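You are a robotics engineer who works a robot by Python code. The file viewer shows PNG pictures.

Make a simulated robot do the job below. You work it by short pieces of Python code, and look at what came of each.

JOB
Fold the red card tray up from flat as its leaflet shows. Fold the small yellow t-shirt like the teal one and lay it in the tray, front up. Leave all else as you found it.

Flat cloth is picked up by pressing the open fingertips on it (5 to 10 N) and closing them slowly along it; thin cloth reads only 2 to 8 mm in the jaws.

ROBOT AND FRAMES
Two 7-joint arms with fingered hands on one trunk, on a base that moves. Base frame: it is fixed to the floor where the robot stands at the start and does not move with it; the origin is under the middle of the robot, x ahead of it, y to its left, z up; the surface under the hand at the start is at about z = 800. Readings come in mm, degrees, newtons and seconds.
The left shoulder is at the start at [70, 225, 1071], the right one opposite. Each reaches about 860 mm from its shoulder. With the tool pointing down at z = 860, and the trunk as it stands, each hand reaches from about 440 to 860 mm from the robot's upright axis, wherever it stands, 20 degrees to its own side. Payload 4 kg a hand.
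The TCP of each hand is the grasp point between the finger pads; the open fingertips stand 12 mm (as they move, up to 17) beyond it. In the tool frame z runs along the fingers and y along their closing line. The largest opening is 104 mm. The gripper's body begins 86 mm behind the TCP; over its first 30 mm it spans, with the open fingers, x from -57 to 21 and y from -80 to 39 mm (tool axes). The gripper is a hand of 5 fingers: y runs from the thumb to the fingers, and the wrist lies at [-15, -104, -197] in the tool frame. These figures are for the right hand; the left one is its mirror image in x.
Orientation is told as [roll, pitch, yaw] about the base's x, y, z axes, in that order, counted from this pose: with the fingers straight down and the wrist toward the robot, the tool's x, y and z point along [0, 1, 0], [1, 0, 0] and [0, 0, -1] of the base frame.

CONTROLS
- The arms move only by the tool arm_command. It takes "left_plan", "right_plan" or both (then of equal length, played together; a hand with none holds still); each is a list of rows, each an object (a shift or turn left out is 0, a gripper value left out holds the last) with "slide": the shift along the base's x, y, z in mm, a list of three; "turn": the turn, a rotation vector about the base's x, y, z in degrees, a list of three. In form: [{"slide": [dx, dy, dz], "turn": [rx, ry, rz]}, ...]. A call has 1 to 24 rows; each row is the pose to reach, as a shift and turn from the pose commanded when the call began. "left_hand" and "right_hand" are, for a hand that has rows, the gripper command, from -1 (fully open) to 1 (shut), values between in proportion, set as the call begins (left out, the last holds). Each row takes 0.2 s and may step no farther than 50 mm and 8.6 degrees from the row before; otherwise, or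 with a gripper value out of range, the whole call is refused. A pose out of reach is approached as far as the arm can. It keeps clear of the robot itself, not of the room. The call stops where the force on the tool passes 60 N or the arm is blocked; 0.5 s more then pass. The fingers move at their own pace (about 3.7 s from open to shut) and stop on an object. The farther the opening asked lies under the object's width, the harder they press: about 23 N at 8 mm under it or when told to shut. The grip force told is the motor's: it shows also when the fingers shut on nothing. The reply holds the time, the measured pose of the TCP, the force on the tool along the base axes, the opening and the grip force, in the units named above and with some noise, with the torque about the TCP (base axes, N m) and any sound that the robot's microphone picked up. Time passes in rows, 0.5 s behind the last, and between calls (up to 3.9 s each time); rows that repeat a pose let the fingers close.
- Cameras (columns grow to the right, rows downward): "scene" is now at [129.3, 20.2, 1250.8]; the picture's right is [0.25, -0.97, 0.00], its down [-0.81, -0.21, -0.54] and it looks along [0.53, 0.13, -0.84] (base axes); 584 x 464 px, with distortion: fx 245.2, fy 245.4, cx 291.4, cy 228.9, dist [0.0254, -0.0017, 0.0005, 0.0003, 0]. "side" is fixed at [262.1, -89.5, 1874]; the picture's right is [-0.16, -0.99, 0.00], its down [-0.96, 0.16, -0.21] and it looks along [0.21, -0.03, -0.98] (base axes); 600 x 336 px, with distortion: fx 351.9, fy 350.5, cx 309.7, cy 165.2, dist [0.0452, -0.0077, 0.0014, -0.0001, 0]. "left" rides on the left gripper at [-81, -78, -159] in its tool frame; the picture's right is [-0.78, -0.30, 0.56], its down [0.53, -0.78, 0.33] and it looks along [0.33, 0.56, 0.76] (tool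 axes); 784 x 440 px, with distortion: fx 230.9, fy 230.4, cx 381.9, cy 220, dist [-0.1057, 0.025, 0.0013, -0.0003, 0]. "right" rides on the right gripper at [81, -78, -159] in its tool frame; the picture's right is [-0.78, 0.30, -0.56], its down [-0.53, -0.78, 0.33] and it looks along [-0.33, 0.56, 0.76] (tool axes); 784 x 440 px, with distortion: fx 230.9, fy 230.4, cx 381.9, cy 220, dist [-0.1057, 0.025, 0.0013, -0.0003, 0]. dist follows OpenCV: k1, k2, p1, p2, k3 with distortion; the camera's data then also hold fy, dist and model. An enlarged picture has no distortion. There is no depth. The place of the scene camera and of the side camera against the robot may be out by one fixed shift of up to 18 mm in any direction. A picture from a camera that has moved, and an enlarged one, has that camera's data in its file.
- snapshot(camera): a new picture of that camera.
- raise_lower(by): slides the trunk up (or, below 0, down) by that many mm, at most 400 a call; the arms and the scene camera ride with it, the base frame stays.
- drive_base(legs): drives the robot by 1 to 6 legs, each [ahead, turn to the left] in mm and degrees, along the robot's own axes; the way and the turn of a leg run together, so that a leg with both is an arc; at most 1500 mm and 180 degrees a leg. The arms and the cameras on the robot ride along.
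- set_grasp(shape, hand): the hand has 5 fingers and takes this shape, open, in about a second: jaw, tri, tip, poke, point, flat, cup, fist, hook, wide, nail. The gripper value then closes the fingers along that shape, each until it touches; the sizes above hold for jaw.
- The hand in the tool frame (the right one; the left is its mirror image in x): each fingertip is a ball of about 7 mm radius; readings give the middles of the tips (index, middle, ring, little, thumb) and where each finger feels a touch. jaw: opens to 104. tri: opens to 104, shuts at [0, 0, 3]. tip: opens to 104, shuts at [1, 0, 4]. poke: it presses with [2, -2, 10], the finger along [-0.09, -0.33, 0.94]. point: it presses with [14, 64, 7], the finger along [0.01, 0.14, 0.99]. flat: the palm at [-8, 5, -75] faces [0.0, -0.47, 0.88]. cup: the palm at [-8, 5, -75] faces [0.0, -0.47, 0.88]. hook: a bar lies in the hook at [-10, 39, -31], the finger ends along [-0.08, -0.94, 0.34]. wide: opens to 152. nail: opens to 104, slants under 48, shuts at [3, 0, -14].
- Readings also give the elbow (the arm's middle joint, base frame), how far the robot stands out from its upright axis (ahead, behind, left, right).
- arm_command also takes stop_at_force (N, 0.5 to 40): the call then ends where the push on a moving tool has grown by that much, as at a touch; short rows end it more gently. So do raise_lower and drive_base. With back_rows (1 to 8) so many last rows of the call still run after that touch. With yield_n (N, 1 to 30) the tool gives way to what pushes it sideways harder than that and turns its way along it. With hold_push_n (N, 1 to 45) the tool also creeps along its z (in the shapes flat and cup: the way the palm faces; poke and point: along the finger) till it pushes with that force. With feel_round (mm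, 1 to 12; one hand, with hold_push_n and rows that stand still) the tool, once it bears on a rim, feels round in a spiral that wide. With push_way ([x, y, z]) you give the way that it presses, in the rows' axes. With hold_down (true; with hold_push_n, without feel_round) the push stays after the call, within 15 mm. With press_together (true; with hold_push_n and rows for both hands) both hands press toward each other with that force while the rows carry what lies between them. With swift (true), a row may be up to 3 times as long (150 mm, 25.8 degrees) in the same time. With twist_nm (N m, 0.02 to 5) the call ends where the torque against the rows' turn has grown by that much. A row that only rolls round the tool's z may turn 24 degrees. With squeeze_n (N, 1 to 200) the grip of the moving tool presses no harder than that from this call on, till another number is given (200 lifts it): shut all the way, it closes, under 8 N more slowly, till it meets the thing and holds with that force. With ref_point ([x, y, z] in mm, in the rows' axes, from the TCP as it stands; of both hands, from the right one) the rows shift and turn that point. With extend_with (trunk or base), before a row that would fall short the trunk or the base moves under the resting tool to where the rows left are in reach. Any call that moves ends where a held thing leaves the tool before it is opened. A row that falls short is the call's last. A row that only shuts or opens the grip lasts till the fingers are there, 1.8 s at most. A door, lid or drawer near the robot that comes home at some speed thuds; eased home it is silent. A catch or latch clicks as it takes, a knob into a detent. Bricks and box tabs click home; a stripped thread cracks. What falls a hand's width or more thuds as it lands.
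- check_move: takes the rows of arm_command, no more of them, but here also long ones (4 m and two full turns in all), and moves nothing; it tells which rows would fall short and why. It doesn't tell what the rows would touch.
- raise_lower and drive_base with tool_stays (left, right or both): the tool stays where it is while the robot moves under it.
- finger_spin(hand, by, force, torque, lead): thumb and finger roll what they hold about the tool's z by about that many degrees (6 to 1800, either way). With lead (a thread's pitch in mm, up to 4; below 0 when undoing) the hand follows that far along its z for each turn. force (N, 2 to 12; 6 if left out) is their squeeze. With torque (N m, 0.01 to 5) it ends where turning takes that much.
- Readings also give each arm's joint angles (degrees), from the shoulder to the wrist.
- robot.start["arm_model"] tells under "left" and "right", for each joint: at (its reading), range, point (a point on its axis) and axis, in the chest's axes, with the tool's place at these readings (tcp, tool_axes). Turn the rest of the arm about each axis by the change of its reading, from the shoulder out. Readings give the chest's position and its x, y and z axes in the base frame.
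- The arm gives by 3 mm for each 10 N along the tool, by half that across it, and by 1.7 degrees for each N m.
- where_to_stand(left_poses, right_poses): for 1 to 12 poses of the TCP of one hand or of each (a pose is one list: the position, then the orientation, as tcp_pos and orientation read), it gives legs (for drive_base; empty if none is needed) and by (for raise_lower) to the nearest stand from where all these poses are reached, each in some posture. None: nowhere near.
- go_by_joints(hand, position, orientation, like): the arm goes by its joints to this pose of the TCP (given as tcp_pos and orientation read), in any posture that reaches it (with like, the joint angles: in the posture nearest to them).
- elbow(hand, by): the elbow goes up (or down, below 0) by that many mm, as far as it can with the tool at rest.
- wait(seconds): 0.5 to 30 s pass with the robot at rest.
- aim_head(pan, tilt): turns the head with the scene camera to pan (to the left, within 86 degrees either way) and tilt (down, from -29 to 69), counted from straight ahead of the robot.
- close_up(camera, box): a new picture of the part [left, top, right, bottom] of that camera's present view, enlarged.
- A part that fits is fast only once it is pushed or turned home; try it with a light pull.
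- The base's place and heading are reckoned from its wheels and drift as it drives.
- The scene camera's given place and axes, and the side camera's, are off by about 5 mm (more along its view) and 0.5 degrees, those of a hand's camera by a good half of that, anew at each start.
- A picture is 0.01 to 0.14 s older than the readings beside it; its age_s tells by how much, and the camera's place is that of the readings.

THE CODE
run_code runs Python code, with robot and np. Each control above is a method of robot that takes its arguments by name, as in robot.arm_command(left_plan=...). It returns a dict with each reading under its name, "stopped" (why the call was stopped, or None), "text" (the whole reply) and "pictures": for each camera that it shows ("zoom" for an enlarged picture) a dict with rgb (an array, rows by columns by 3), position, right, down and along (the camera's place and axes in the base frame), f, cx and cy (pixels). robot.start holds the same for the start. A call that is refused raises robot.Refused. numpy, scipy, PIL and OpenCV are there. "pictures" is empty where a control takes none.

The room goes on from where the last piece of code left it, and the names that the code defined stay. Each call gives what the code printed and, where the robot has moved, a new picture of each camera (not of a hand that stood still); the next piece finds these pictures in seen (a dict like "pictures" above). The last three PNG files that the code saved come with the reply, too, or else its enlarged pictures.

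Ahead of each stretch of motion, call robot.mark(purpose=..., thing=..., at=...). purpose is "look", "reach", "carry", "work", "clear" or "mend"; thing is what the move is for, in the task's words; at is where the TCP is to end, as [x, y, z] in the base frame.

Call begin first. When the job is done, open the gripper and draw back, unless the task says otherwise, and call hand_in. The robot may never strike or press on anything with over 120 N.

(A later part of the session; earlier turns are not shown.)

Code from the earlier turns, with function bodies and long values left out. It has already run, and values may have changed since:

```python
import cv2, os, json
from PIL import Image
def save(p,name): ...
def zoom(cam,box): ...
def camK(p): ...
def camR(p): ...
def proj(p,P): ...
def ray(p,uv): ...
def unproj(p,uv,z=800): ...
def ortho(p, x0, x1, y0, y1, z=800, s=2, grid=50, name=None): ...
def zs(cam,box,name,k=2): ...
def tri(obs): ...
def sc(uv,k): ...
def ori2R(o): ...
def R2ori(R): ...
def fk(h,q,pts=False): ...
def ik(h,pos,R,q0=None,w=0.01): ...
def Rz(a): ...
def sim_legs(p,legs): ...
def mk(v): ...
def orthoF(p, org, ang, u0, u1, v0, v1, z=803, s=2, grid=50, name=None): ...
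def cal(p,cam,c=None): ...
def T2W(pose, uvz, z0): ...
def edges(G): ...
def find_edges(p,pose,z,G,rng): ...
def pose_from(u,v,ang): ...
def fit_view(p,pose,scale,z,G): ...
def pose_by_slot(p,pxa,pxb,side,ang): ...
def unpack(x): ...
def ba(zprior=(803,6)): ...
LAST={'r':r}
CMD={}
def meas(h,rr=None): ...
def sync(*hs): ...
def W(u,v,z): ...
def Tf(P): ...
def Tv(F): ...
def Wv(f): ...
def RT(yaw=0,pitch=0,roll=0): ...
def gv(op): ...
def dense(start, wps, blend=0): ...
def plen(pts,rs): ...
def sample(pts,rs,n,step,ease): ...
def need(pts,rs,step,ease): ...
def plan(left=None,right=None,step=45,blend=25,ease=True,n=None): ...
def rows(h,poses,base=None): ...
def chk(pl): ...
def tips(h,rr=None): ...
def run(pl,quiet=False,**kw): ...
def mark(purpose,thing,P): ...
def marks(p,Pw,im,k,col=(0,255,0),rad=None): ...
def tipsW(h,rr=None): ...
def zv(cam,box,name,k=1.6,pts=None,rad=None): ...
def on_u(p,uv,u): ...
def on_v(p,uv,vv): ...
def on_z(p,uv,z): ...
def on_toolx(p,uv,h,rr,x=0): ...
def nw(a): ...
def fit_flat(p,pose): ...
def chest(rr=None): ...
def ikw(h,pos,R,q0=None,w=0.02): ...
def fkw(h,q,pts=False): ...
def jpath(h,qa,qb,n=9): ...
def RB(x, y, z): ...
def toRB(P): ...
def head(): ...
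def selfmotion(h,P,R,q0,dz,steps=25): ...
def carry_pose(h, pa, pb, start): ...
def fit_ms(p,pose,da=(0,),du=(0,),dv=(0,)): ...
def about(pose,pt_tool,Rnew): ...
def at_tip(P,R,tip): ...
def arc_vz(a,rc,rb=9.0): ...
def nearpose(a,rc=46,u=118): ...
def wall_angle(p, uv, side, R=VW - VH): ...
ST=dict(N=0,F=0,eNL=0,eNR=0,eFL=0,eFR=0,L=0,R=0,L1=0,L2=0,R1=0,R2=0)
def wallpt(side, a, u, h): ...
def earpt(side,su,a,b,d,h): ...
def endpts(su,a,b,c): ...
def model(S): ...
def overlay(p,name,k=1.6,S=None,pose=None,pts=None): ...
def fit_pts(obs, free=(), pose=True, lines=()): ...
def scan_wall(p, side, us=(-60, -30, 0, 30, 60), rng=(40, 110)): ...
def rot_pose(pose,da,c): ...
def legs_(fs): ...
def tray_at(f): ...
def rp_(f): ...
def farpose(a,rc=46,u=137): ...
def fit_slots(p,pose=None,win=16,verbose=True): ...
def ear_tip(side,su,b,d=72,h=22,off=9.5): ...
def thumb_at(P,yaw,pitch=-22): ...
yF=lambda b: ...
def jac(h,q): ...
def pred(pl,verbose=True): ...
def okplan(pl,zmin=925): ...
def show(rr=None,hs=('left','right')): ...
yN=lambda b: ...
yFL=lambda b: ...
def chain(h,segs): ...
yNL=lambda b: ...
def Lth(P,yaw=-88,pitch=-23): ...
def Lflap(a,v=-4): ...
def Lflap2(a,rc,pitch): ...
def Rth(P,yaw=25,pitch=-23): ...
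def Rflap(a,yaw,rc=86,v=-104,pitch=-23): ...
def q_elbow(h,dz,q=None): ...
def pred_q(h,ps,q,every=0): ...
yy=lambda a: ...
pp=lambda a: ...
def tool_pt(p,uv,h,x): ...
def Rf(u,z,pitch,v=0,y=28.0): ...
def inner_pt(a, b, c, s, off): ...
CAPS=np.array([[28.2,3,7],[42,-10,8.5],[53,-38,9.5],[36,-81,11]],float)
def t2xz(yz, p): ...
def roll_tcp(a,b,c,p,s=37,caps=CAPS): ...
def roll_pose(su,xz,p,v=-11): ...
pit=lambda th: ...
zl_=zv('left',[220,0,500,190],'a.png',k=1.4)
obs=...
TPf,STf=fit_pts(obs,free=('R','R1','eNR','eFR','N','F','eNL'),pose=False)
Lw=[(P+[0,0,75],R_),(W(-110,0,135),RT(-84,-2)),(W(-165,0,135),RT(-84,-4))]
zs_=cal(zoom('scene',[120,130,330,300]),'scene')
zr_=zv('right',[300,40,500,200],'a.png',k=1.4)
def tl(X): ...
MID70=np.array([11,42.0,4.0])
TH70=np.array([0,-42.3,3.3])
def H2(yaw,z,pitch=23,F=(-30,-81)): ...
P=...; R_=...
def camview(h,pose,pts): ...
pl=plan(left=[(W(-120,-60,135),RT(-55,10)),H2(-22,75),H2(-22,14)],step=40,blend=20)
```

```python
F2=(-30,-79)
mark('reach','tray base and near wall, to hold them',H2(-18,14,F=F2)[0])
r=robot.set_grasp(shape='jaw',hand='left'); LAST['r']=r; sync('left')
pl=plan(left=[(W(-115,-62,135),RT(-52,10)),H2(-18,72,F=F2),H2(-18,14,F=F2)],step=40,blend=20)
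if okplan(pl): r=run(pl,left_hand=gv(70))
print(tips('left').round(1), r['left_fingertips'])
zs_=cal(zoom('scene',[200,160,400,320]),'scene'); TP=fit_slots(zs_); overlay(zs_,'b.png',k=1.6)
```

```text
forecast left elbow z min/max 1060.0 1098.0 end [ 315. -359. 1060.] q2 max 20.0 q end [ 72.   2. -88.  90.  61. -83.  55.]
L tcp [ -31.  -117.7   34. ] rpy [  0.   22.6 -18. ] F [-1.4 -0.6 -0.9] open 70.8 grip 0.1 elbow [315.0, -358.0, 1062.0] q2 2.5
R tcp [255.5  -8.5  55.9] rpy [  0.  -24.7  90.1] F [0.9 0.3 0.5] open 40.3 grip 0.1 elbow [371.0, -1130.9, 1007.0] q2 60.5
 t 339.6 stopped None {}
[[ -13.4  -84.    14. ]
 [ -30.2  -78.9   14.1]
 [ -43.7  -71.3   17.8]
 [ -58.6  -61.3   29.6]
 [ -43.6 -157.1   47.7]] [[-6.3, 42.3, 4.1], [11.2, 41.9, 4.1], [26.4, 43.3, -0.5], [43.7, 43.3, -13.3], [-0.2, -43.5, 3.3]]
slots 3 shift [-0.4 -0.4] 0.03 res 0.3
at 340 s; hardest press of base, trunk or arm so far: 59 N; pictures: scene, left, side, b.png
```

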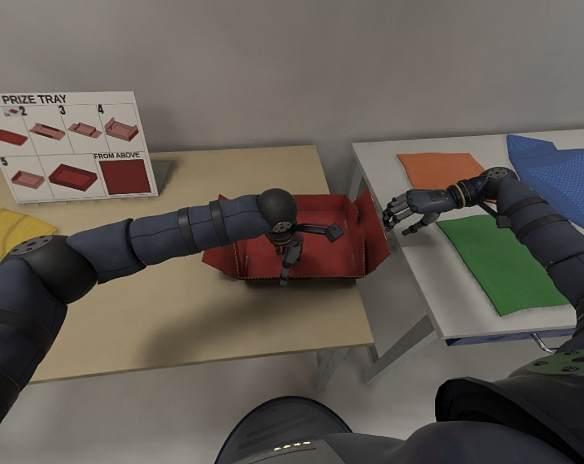

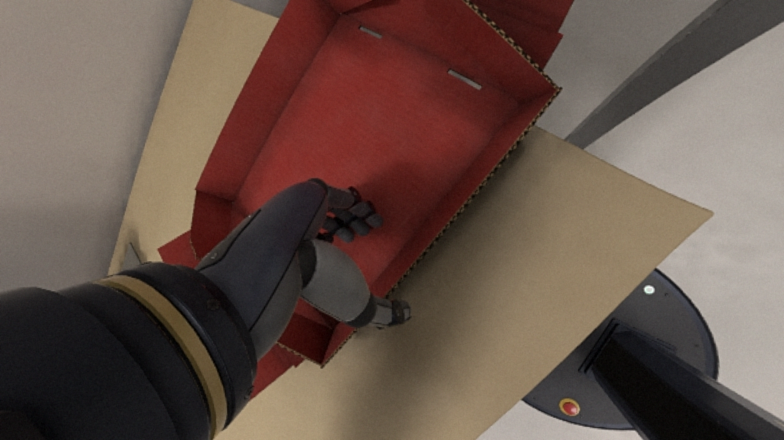

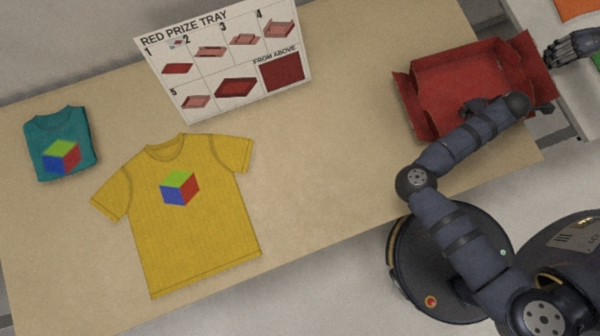

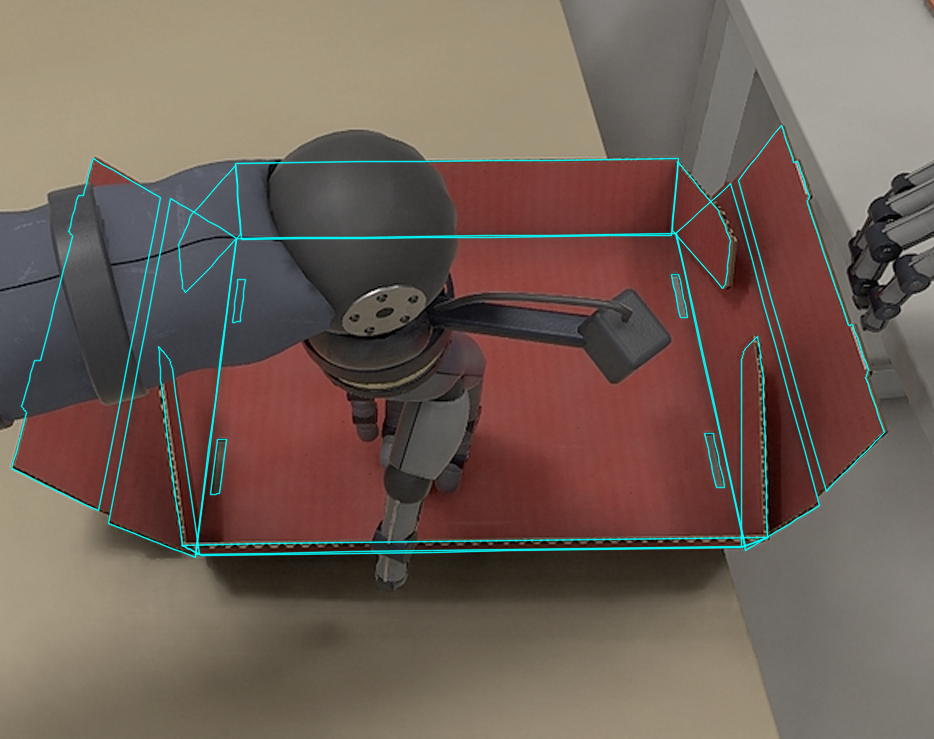

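```python
ps=[H2(-18,7.5,F=F2)]*4+[H2(y,7.5,F=F2) for y in (-24,-31,-38,-45,-51,-56,-59,-59)]
mark('work','hold the tray base and stand the near wall upright',ps[-1][0])
okplan({'left':ps})
r=run({'left':ps},hold_push_n=22,push_way=[0,0,-1],hold_down=True)
print(tips('left').round(1), r['left_fingertips'])
ST['N']=90
zs_=cal(zoom('scene',[200,160,420,320]),'scene'); TP=fit_slots(zs_); overlay(zs_,'b.png',k=1.6)
zl_=cal(zoom('left',[180,0,520,220]),'left'); overlay(zl_,'a.png',k=1.4)
```

```text
forecast left elbow z min/max 1059.0 1070.0 end [ 312. -343. 1070.] q2 max 5.0 q end [ 74.   5. -90.  86.  72. -74.   8.]
L tcp [ -49.7 -105.    26.3] rpy [  0.1  20.3 -58.5] F [ 3.7  3.5 19.6] open 63.0 grip 0.9 elbow [308.0, -341.0, 1063.0] q2 5.8
R tcp [256.7  -9.5  56.5] rpy [ -0.1 -24.8  90.1] F [0.4 0.9 0.5] open 40.3 grip 0.1 elbow [371.0, -1130.9, 1007.0] q2 60.5
 t 342.5 stopped None {'left_still pressing with': 22, 'left_touch': [[-7.7, 45.5, 11.6], None, None, None, [3.5, -36.7, -10.6]]}
[[ -15.2  -88.7    8.4]
 [ -26.2  -78.     9.3]
 [ -36.   -65.1   13.9]
 [ -40.7  -48.9   25.3]
 [ -80.  -127.    36. ]] [[-4.1, 41.8, 3.6], [10.7, 37.9, 4.1], [26.9, 34.8, 0.4], [43.2, 35.0, -11.8], [-3.0, -38.4, 3.9]]
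slots 3 shift [-0.1 -0.3] -0.09 res 0.4
at 343 s; hardest press of base, trunk or arm so far: 59 N; pictures: scene, left, side, b.png, a.png
```

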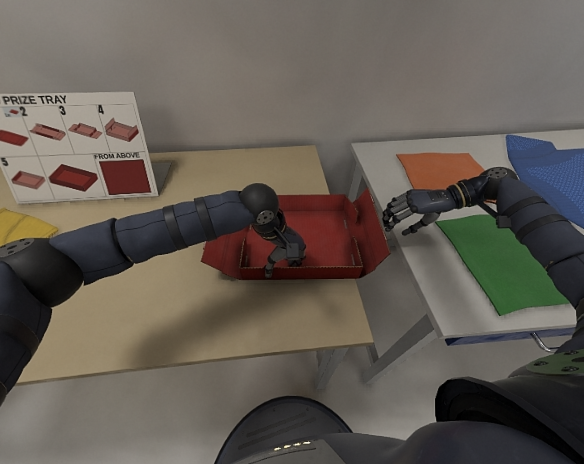

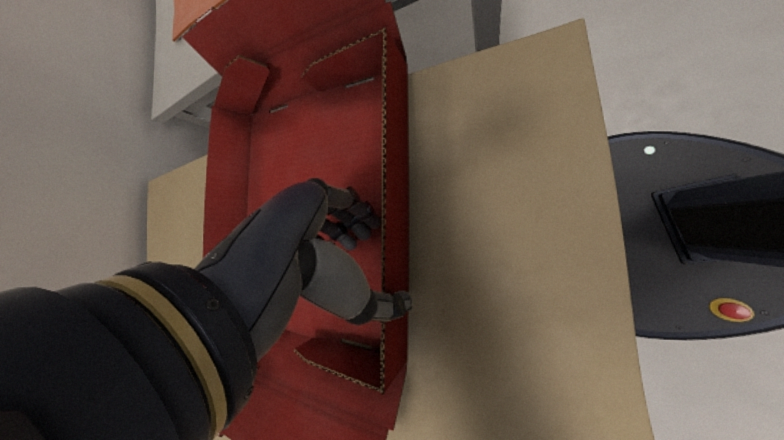

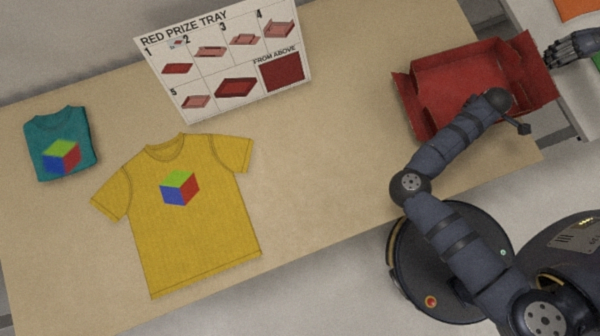

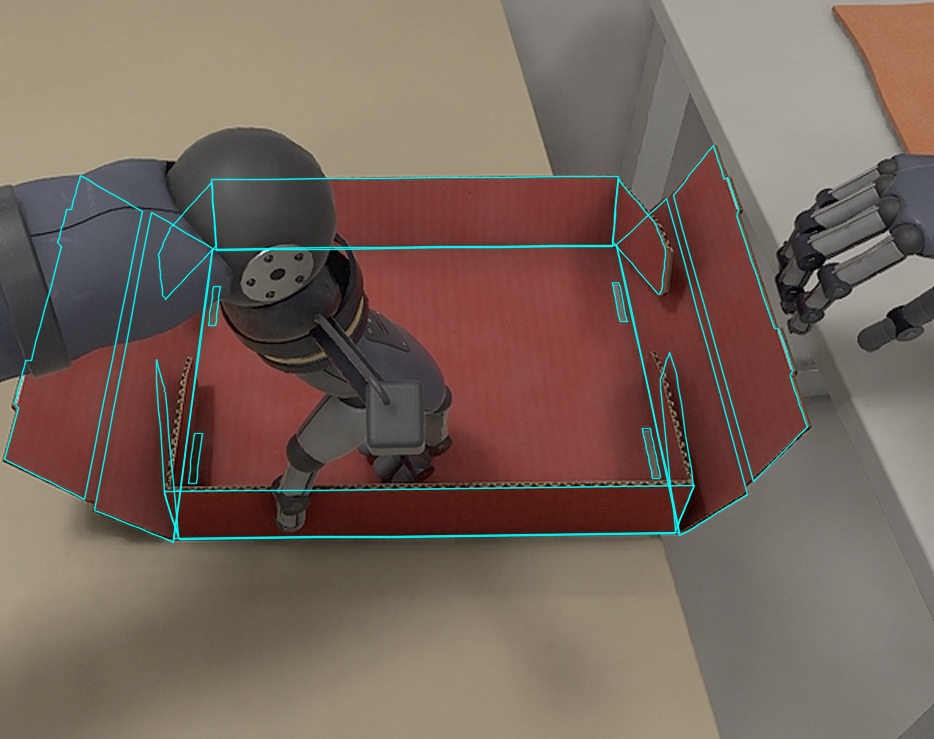

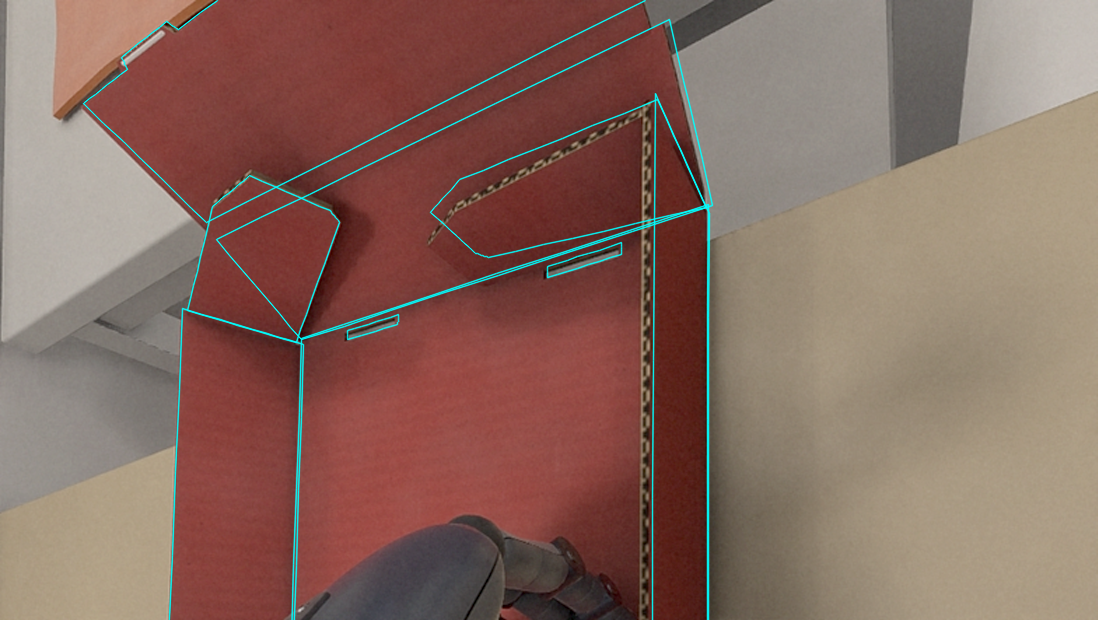

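```python
ST.update(N=91,eNR=91,eNL=91)
Rw=[roll_pose(1,np.array(t),-25) for t in ((-88,64),(-62,71))]
for a,b,c in [(89,12,7),(91,20,12),(91,32,14),(91,46,15),(91,60,15)]:
    p_=pit(a+b+c); T,t=roll_tcp(a,b,c,p_,s=39); Rw.append(roll_pose(1,T,p_))
    print(a+b+c,'tcp',T.round(),'contact s',round(t),'ball',(T+t2xz(CAPS[0,:2],p_)).round(),'thumb',(T+t2xz(np.array([-28.6,3.6]),p_)).round())
pl=plan(right=Rw,step=13,blend=4); print(len(pl['right']))
mark('work','roll the right inner wall over the ears',pl['right'][-1][0])
if okplan(pl,900): r=run(pl)
print(tips('right').round(1)[[0,1,4]], r['right_fingertips'])
ST.update(R=91,R1=58,R2=15,eFR=105)
zs_=cal(zoom('scene',[290,165,440,290]),'scene'); overlay(zs_,'b.png',k=1.6)
zl_=cal(zoom('left',[180,0,460,170]),'left'); overlay(zl_,'a.png',k=1.4)
```

```text
108 tcp [-32.  78.] contact s 42 ball [-4. 85.] thumb [-57.  65.]
123 tcp [-15.  82.] contact s 30 ball [13. 89.] thumb [-41.  70.]
137 tcp [-2. 84.] contact s 36 ball [25. 89.] thumb [-29.  72.]
152 tcp [ 8. 78.] contact s 38 ball [36. 83.] thumb [-19.  67.]
166 tcp [15. 70.] contact s 39 ball [43. 73.] thumb [-12.  59.]
12
 forecast right elbow z min/max 1000.0 1006.0 end [  395. -1107.  1000.] q2 max 61.0 q end [ 24.  57. -19.  93. 105. -75. -65.]
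L tcp [ -50.3 -104.8   25.7] rpy [  0.   20.2 -58.6] F [ 1.8  3.  20.9] open 66.5 grip 0.8 elbow [307.0, -340.0, 1062.0] q2 5.9
R tcp [135.5  -9.8  71.8] rpy [ -0.  -13.9  89.8] F [3.9 1.2 4.9] open 42.8 grip 0.0 elbow [397.0, -1106.0, 1001.0] q2 57.3
 t 345.4 stopped None {'left_still pressing with': 22, 'left_touch': [[-8.4, 43.5, 10.6], [6.8, 41.7, 12.7], None, None, [4.3, -42.4, -9.4]], 'right_touch': [[10.7, 31.9, 11.8], [-8.1, 27.7, 11.8], None, None, None]}
[[105.2 -17.1  75. ]
 [106.    1.   74.7]
 [162.4  -9.9  61.4]] [[7.4, 30.2, 4.2], [-10.7, 29.4, 4.3], [-27.7, 27.8, 1.2], [-43.1, 31.8, -11.9], [0.0, -28.6, 3.6]]
at 345 s; hardest press of base, trunk or arm so far: 59 N; pictures: scene, right, left, side, b.png, a.png
```

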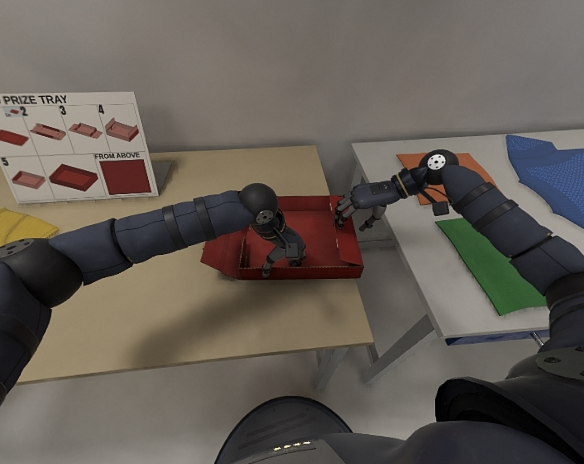

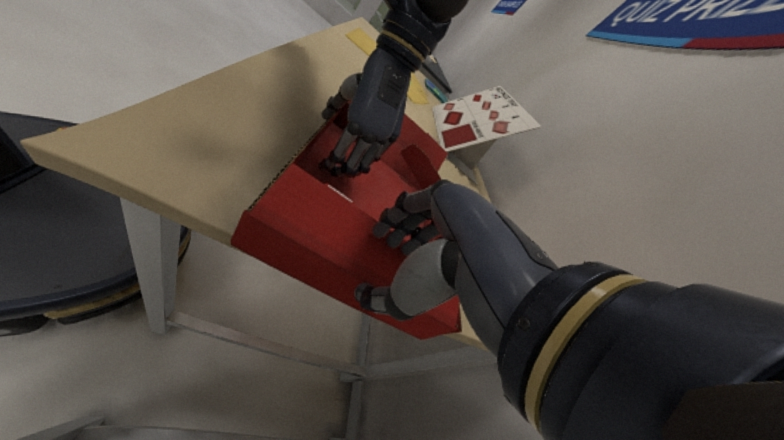

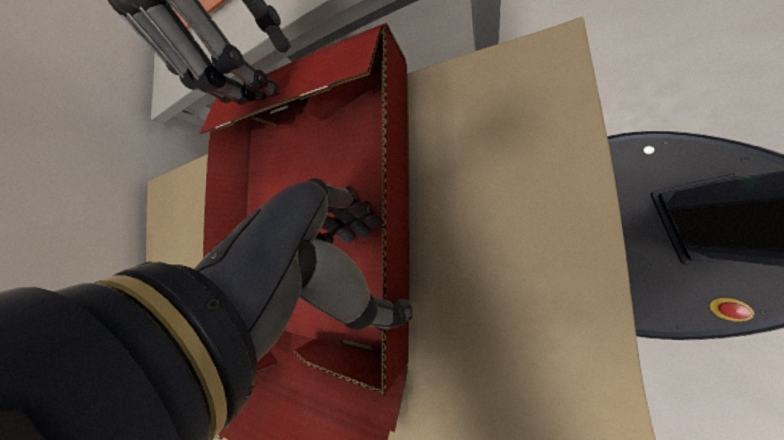

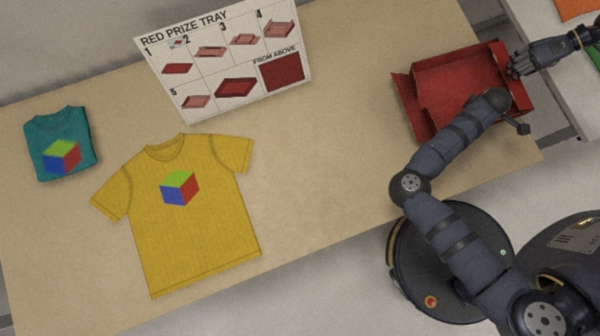

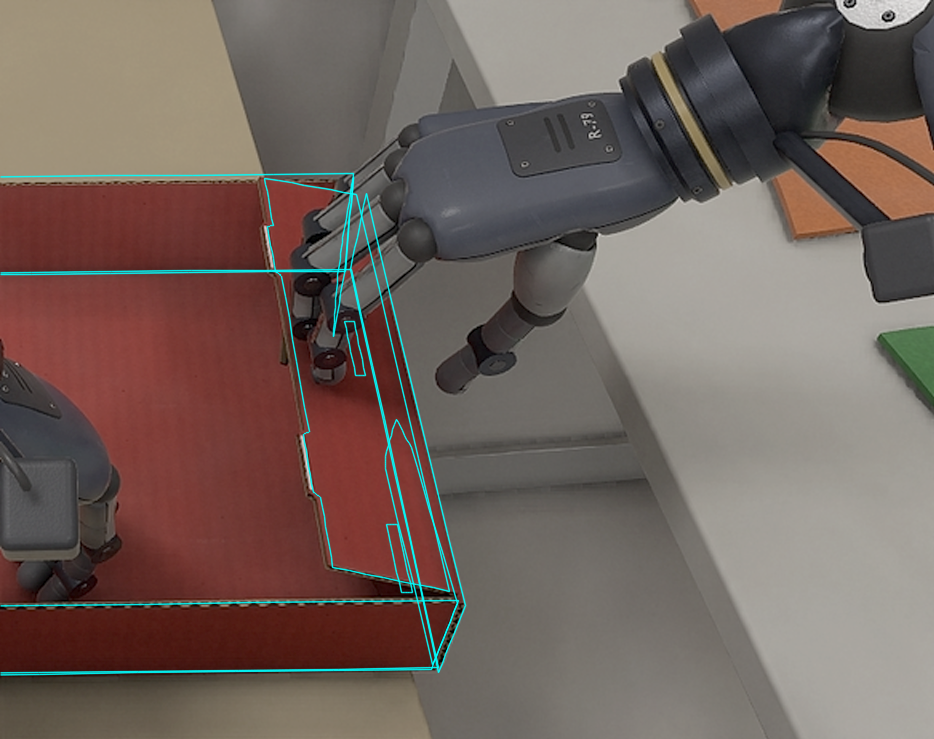

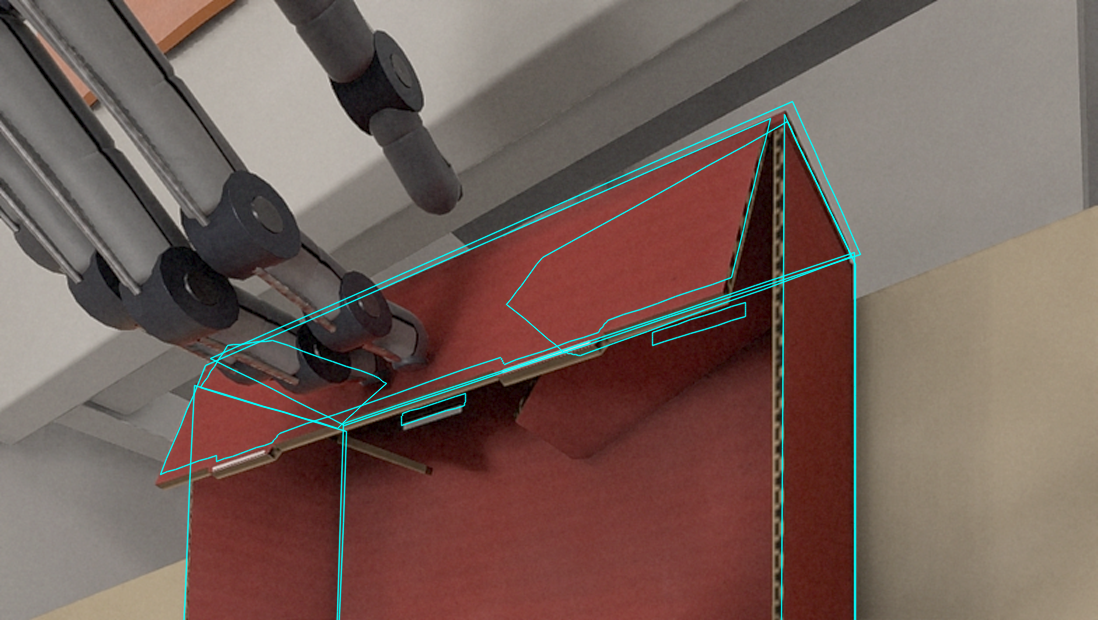

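```python
zl2=cal(zoom('left',[230,60,350,140]),'left'); im=cv2.resize(zl2['rgb'],None,fx=1.5,fy=1.5,interpolation=cv2.INTER_CUBIC); Image.fromarray((255*(im/255.)**0.5).astype(np.uint8)).save('c.png')
obs=[(zl_,sc((516,420),1.4),'earNR',3),(zl_,sc((588,459),1.4),'earNR',1),(zl_,sc((430,471),1.4),'earFR',3),(zs_,sc((283,343),1.6),'earFR',3),
 (zl_,sc((158,484),1.4),'inR',2),(zl_,sc((728,292),1.4),'inR',11),(zs_,sc((329,569),1.6),'inR',11),(zs_,sc((260,179),1.6),'inR',2),(zl_,sc((782,113),1.4),'outR',3),(zs_,sc((460,597),1.6),'outR',3)]
TPf,STf=fit_pts(obs,free=('R','R1','eNR','eFR','F'),pose=False)
overlay(zl_,'a.png',k=1.4,S=STf); overlay(zs_,'b.png',k=1.6,S=STf)
```

```text
shift [-0.  0.] 0.0 {'R': np.float64(93.4), 'R1': np.float64(56.0), 'eNR': np.float64(113.4), 'eFR': np.float64(118.3), 'F': np.float64(88.4)} res 5.6
at 345 s; hardest press of base, trunk or arm so far: 59 N; pictures: c.png, a.png, b.png
```

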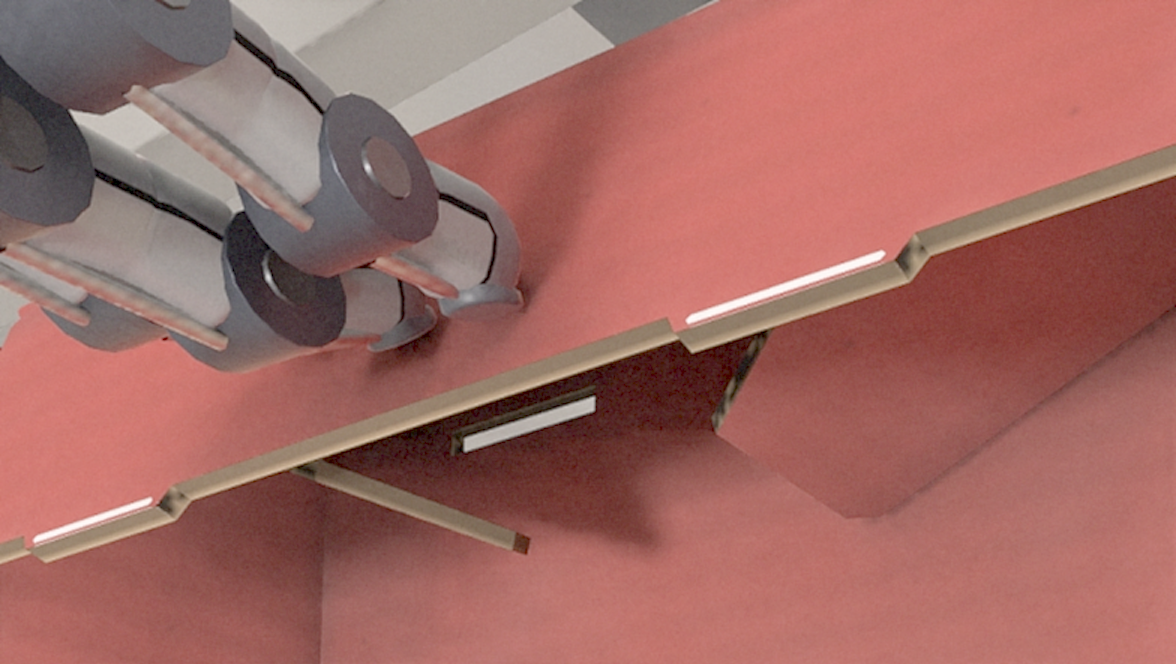

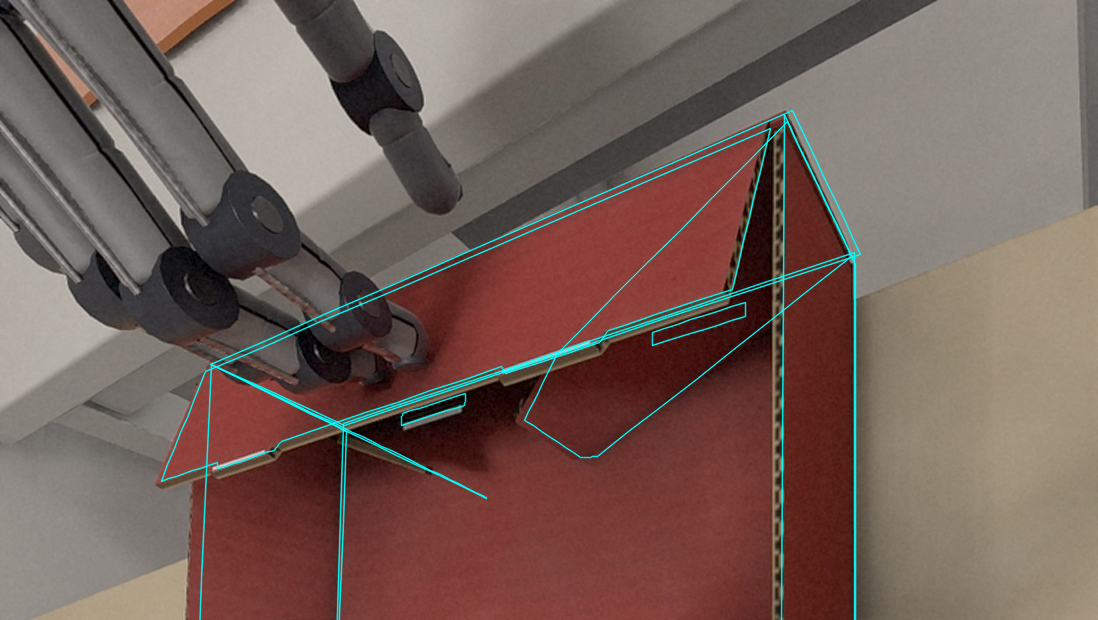

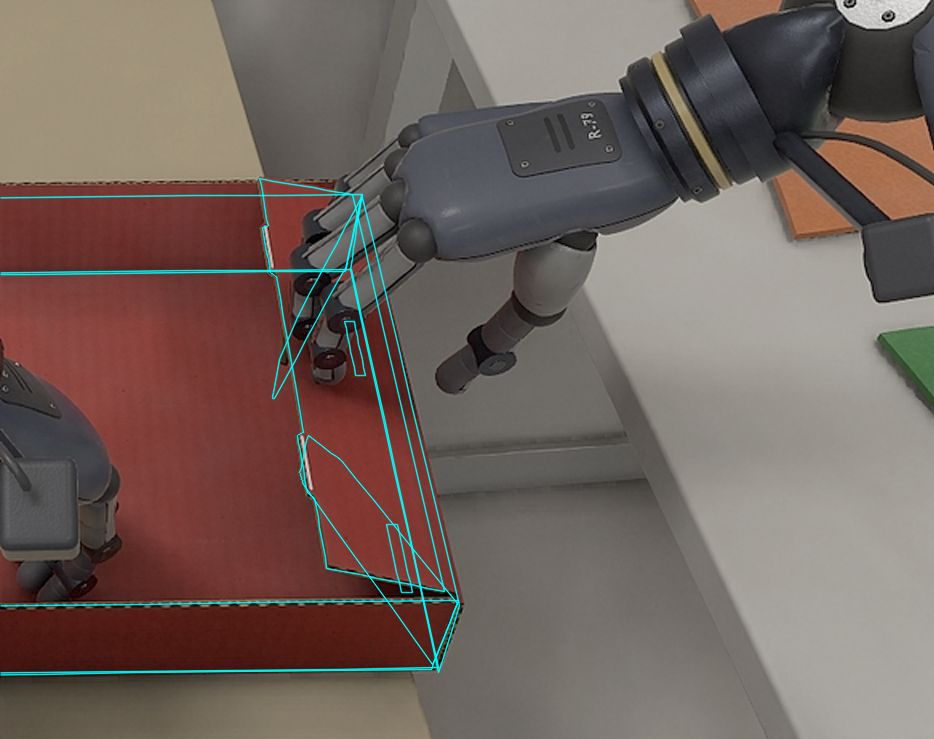

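```python
Rw=[]
for a,b,c in [(90,68,15),(89,77,16)]:
    p_=pit(a+b+c); T,t=roll_tcp(a,b,c,p_,s=39); Rw.append(roll_pose(1,T,p_))
    print(a+b+c,'tcp',T.round(),'contact s',round(t),'ball',(T+t2xz(CAPS[0,:2],p_)).round(),'thumb',(T+t2xz(np.array([-28.6,3.6]),p_)).round())
pl=plan(right=Rw,step=5,blend=2,ease=False); r=run(pl)
print(tips('right').round(1)[[0,1,4]])
zl_=zv('left',[180,0,460,170],'a.png',k=1.4)
```

```text
173 tcp [16. 65.] contact s 39 ball [44. 68.] thumb [-11.  55.]
182 tcp [17. 58.] contact s 39 ball [45. 61.] thumb [-10.  48.]
L tcp [ -50.5 -104.9   25.8] rpy [  0.   20.2 -58.7] F [ 2.1  3.1 20.7] open 66.5 grip 0.5 elbow [308.0, -340.0, 1062.0] q2 5.9
R tcp [131.7  -9.6  61. ] rpy [ -0.3 -12.9  90.1] F [2.1 0.6 5.8] open 43.0 grip 0.0 elbow [397.0, -1103.0, 997.0] q2 56.5
 t 346.5 stopped None {'left_still pressing with': 22, 'left_touch': [[-8.8, 44.5, 11.0], [6.7, 40.8, 11.5], None, None, [4.5, -42.3, -10.0]], 'right_touch': [[9.1, 30.7, 12.8], [-7.3, 26.8, 11.7], None, None, None]}
[[103.  -15.2  63.1]
 [102.9   1.1  64. ]
 [158.8  -9.6  51.1]]
at 347 s; hardest press of base, trunk or arm so far: 59 N; pictures: scene, right, side, a.png
```

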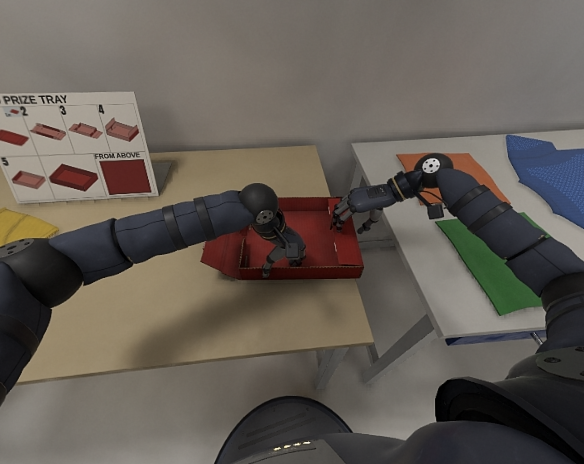

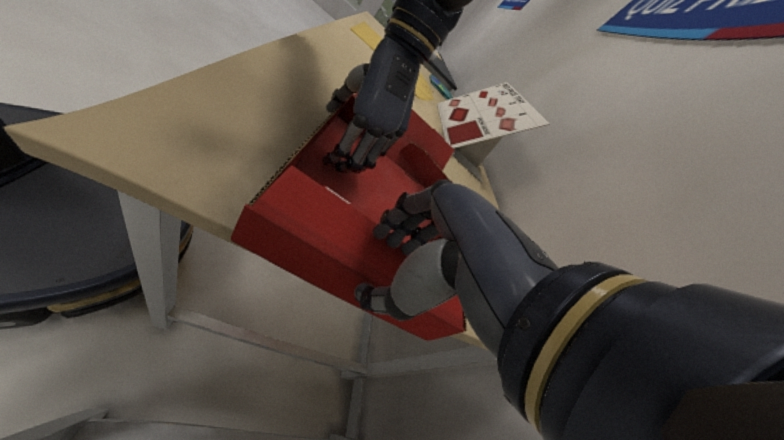

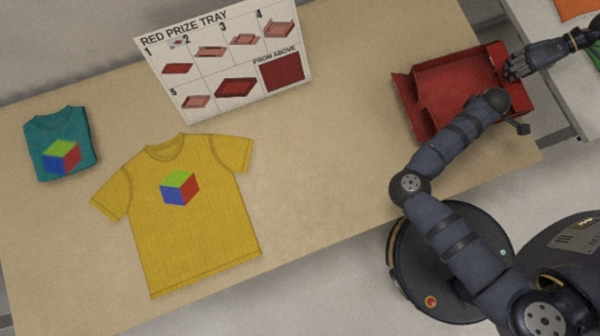

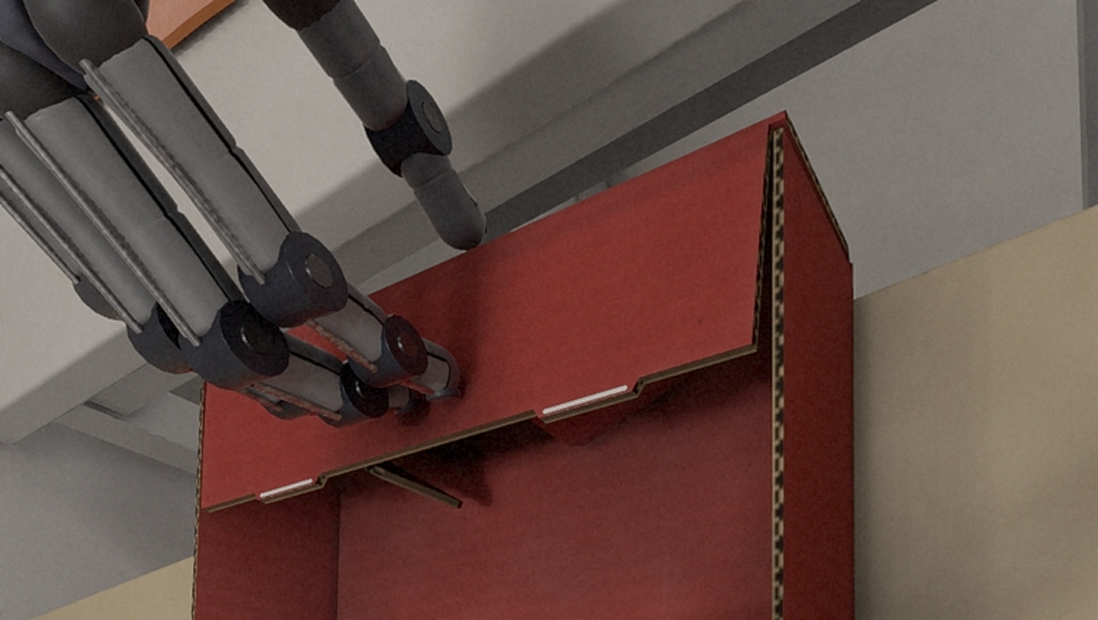

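```python
P,R_=CMD['right']
r=run({'right':[(P+Wv([2.5,0,-0.3]),R_),(P+Wv([5,0,-0.6]),R_)]},quiet=True)
zl_=zv('left',[180,0,460,170],'a.png',k=1.4)
cur=CMD['left']; tipw=tipsW('left')[0]
def yaw_about(pose,c,d): Rr=Rz(d); return c+Rr@(pose[0]-c),Rr@pose[1]
ps=[yaw_about(cur,tipw,d) for d in (2,4,5.5,5.5)]
mark('work','near wall: ease it so that its ear springs back',ps[-1][0])
r=run({'left':ps},hold_push_n=22,push_way=[0,0,-1],hold_down=True); print(tips('left').round(1)[[0,4]],tips('right').round(1)[[0,4]])
zl_=zv('left',[180,0,460,170],'c.png',k=1.4)
```

```text
L tcp [ -48.9 -106.8   25.2] rpy [ -0.1  19.9 -53.1] F [ 2.8  4.8 21.8] open 61.0 grip 1.0 elbow [306.0, -339.0, 1060.0] q2 6.2
R tcp [135.9  -9.8  58.8] rpy [ -0.2 -12.8  90.2] F [-0.6 -0.2  3.9] open 41.2 grip 0.0 elbow [396.0, -1105.0, 997.0] q2 56.8
 t 349.1 stopped None {'left_still pressing with': 22, 'left_touch': [[-8.5, 43.4, 10.8], None, None, None, [4.8, -39.3, -13.7]], 'right_touch': [None, [-8.4, 25.1, 12.4], None, None, None]}
[[ -16.9  -89.5    9.1]
 [ -79.3 -130.5   34.7]] [[107.6 -17.1  61.6]
 [163.   -9.6  49. ]]
at 349 s; hardest press of base, trunk or arm so far: 59 N; pictures: scene, right, left, side, a.png, c.png
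```

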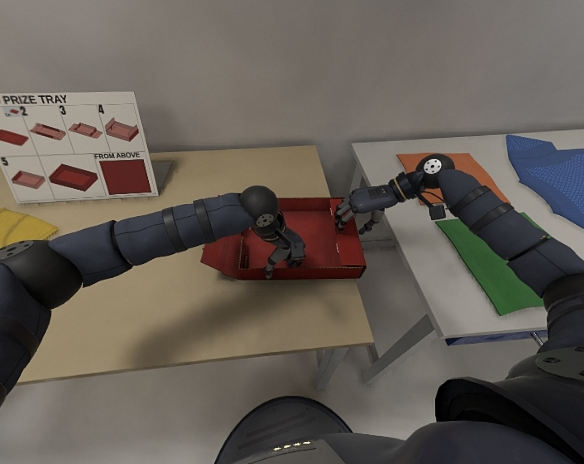

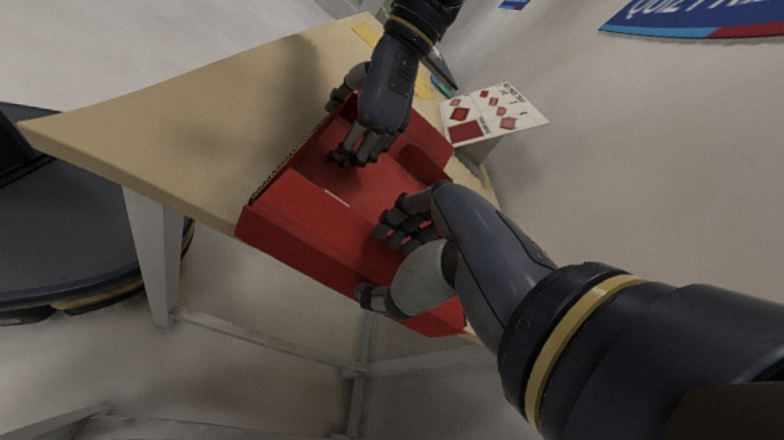

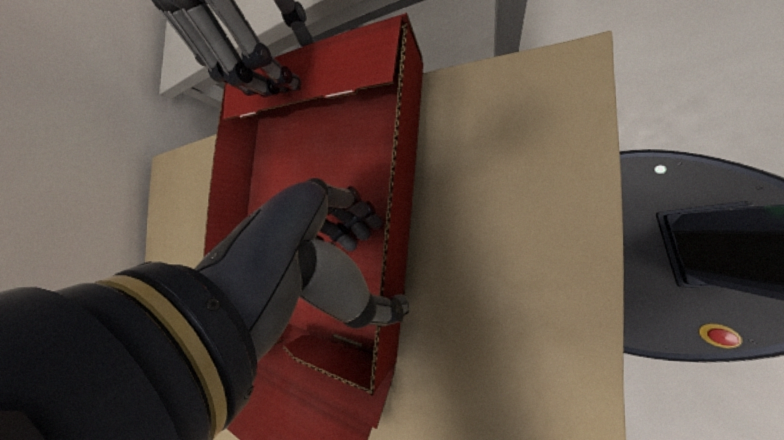

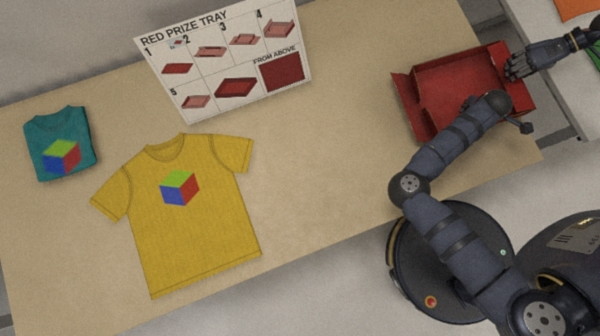

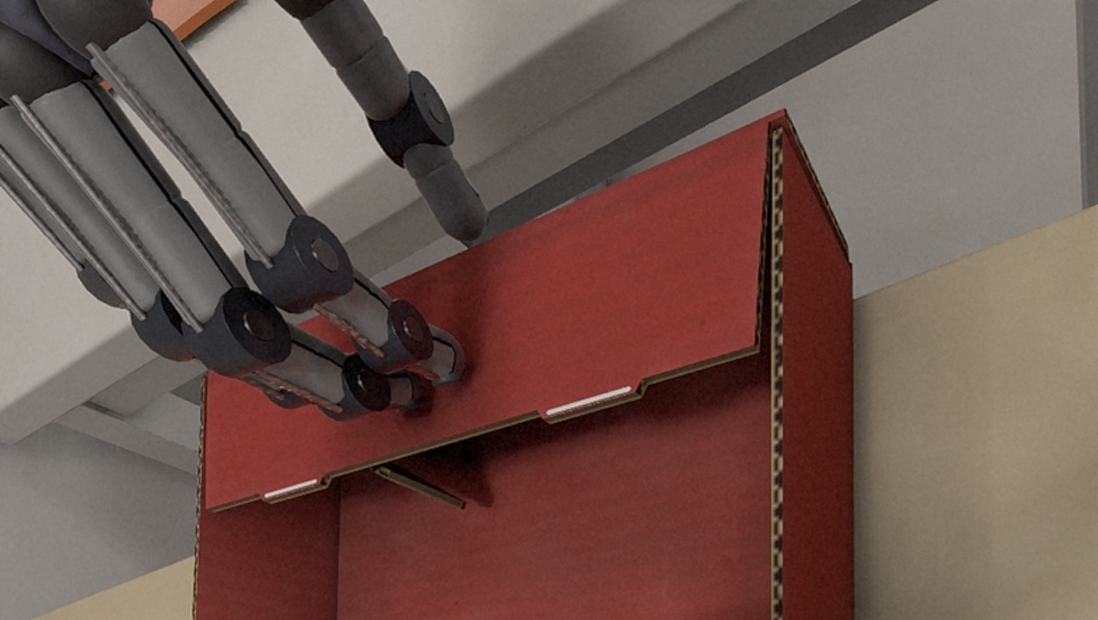

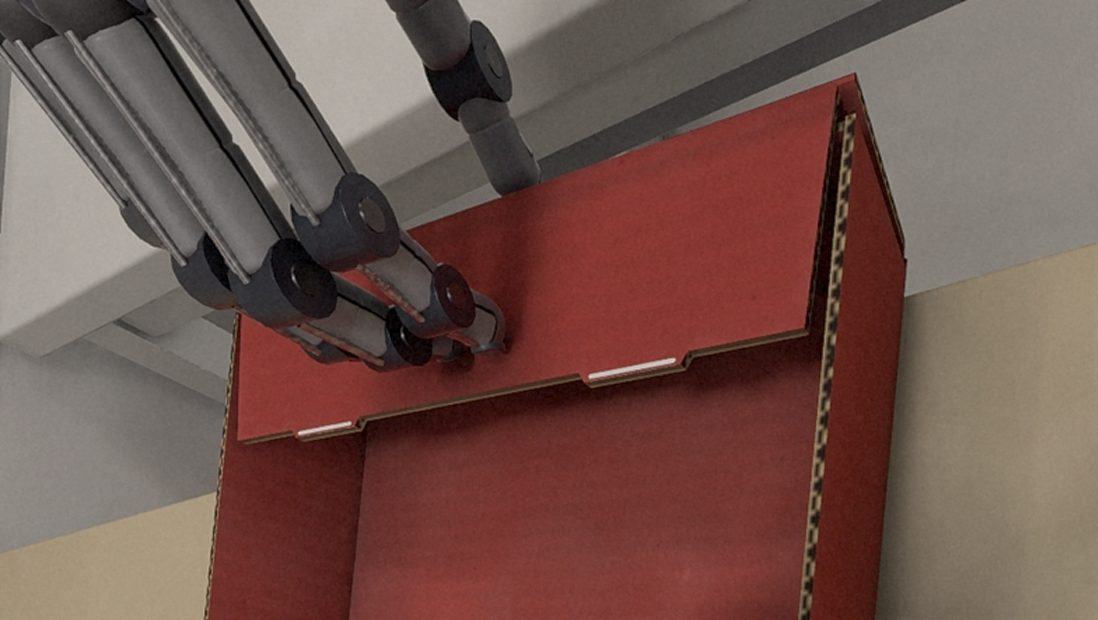

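```python
zs_=zv('scene',[290,175,410,290],'b.png',k=1.7)
zd_=zv('side',[470,30,550,125],'d.png',k=2.2)
zr_=zv('right',[210,150,480,350],'a.png',k=1.3)
```

```text
at 349 s; hardest press of base, trunk or arm so far: 59 N; pictures: b.png, d.png, a.png
```

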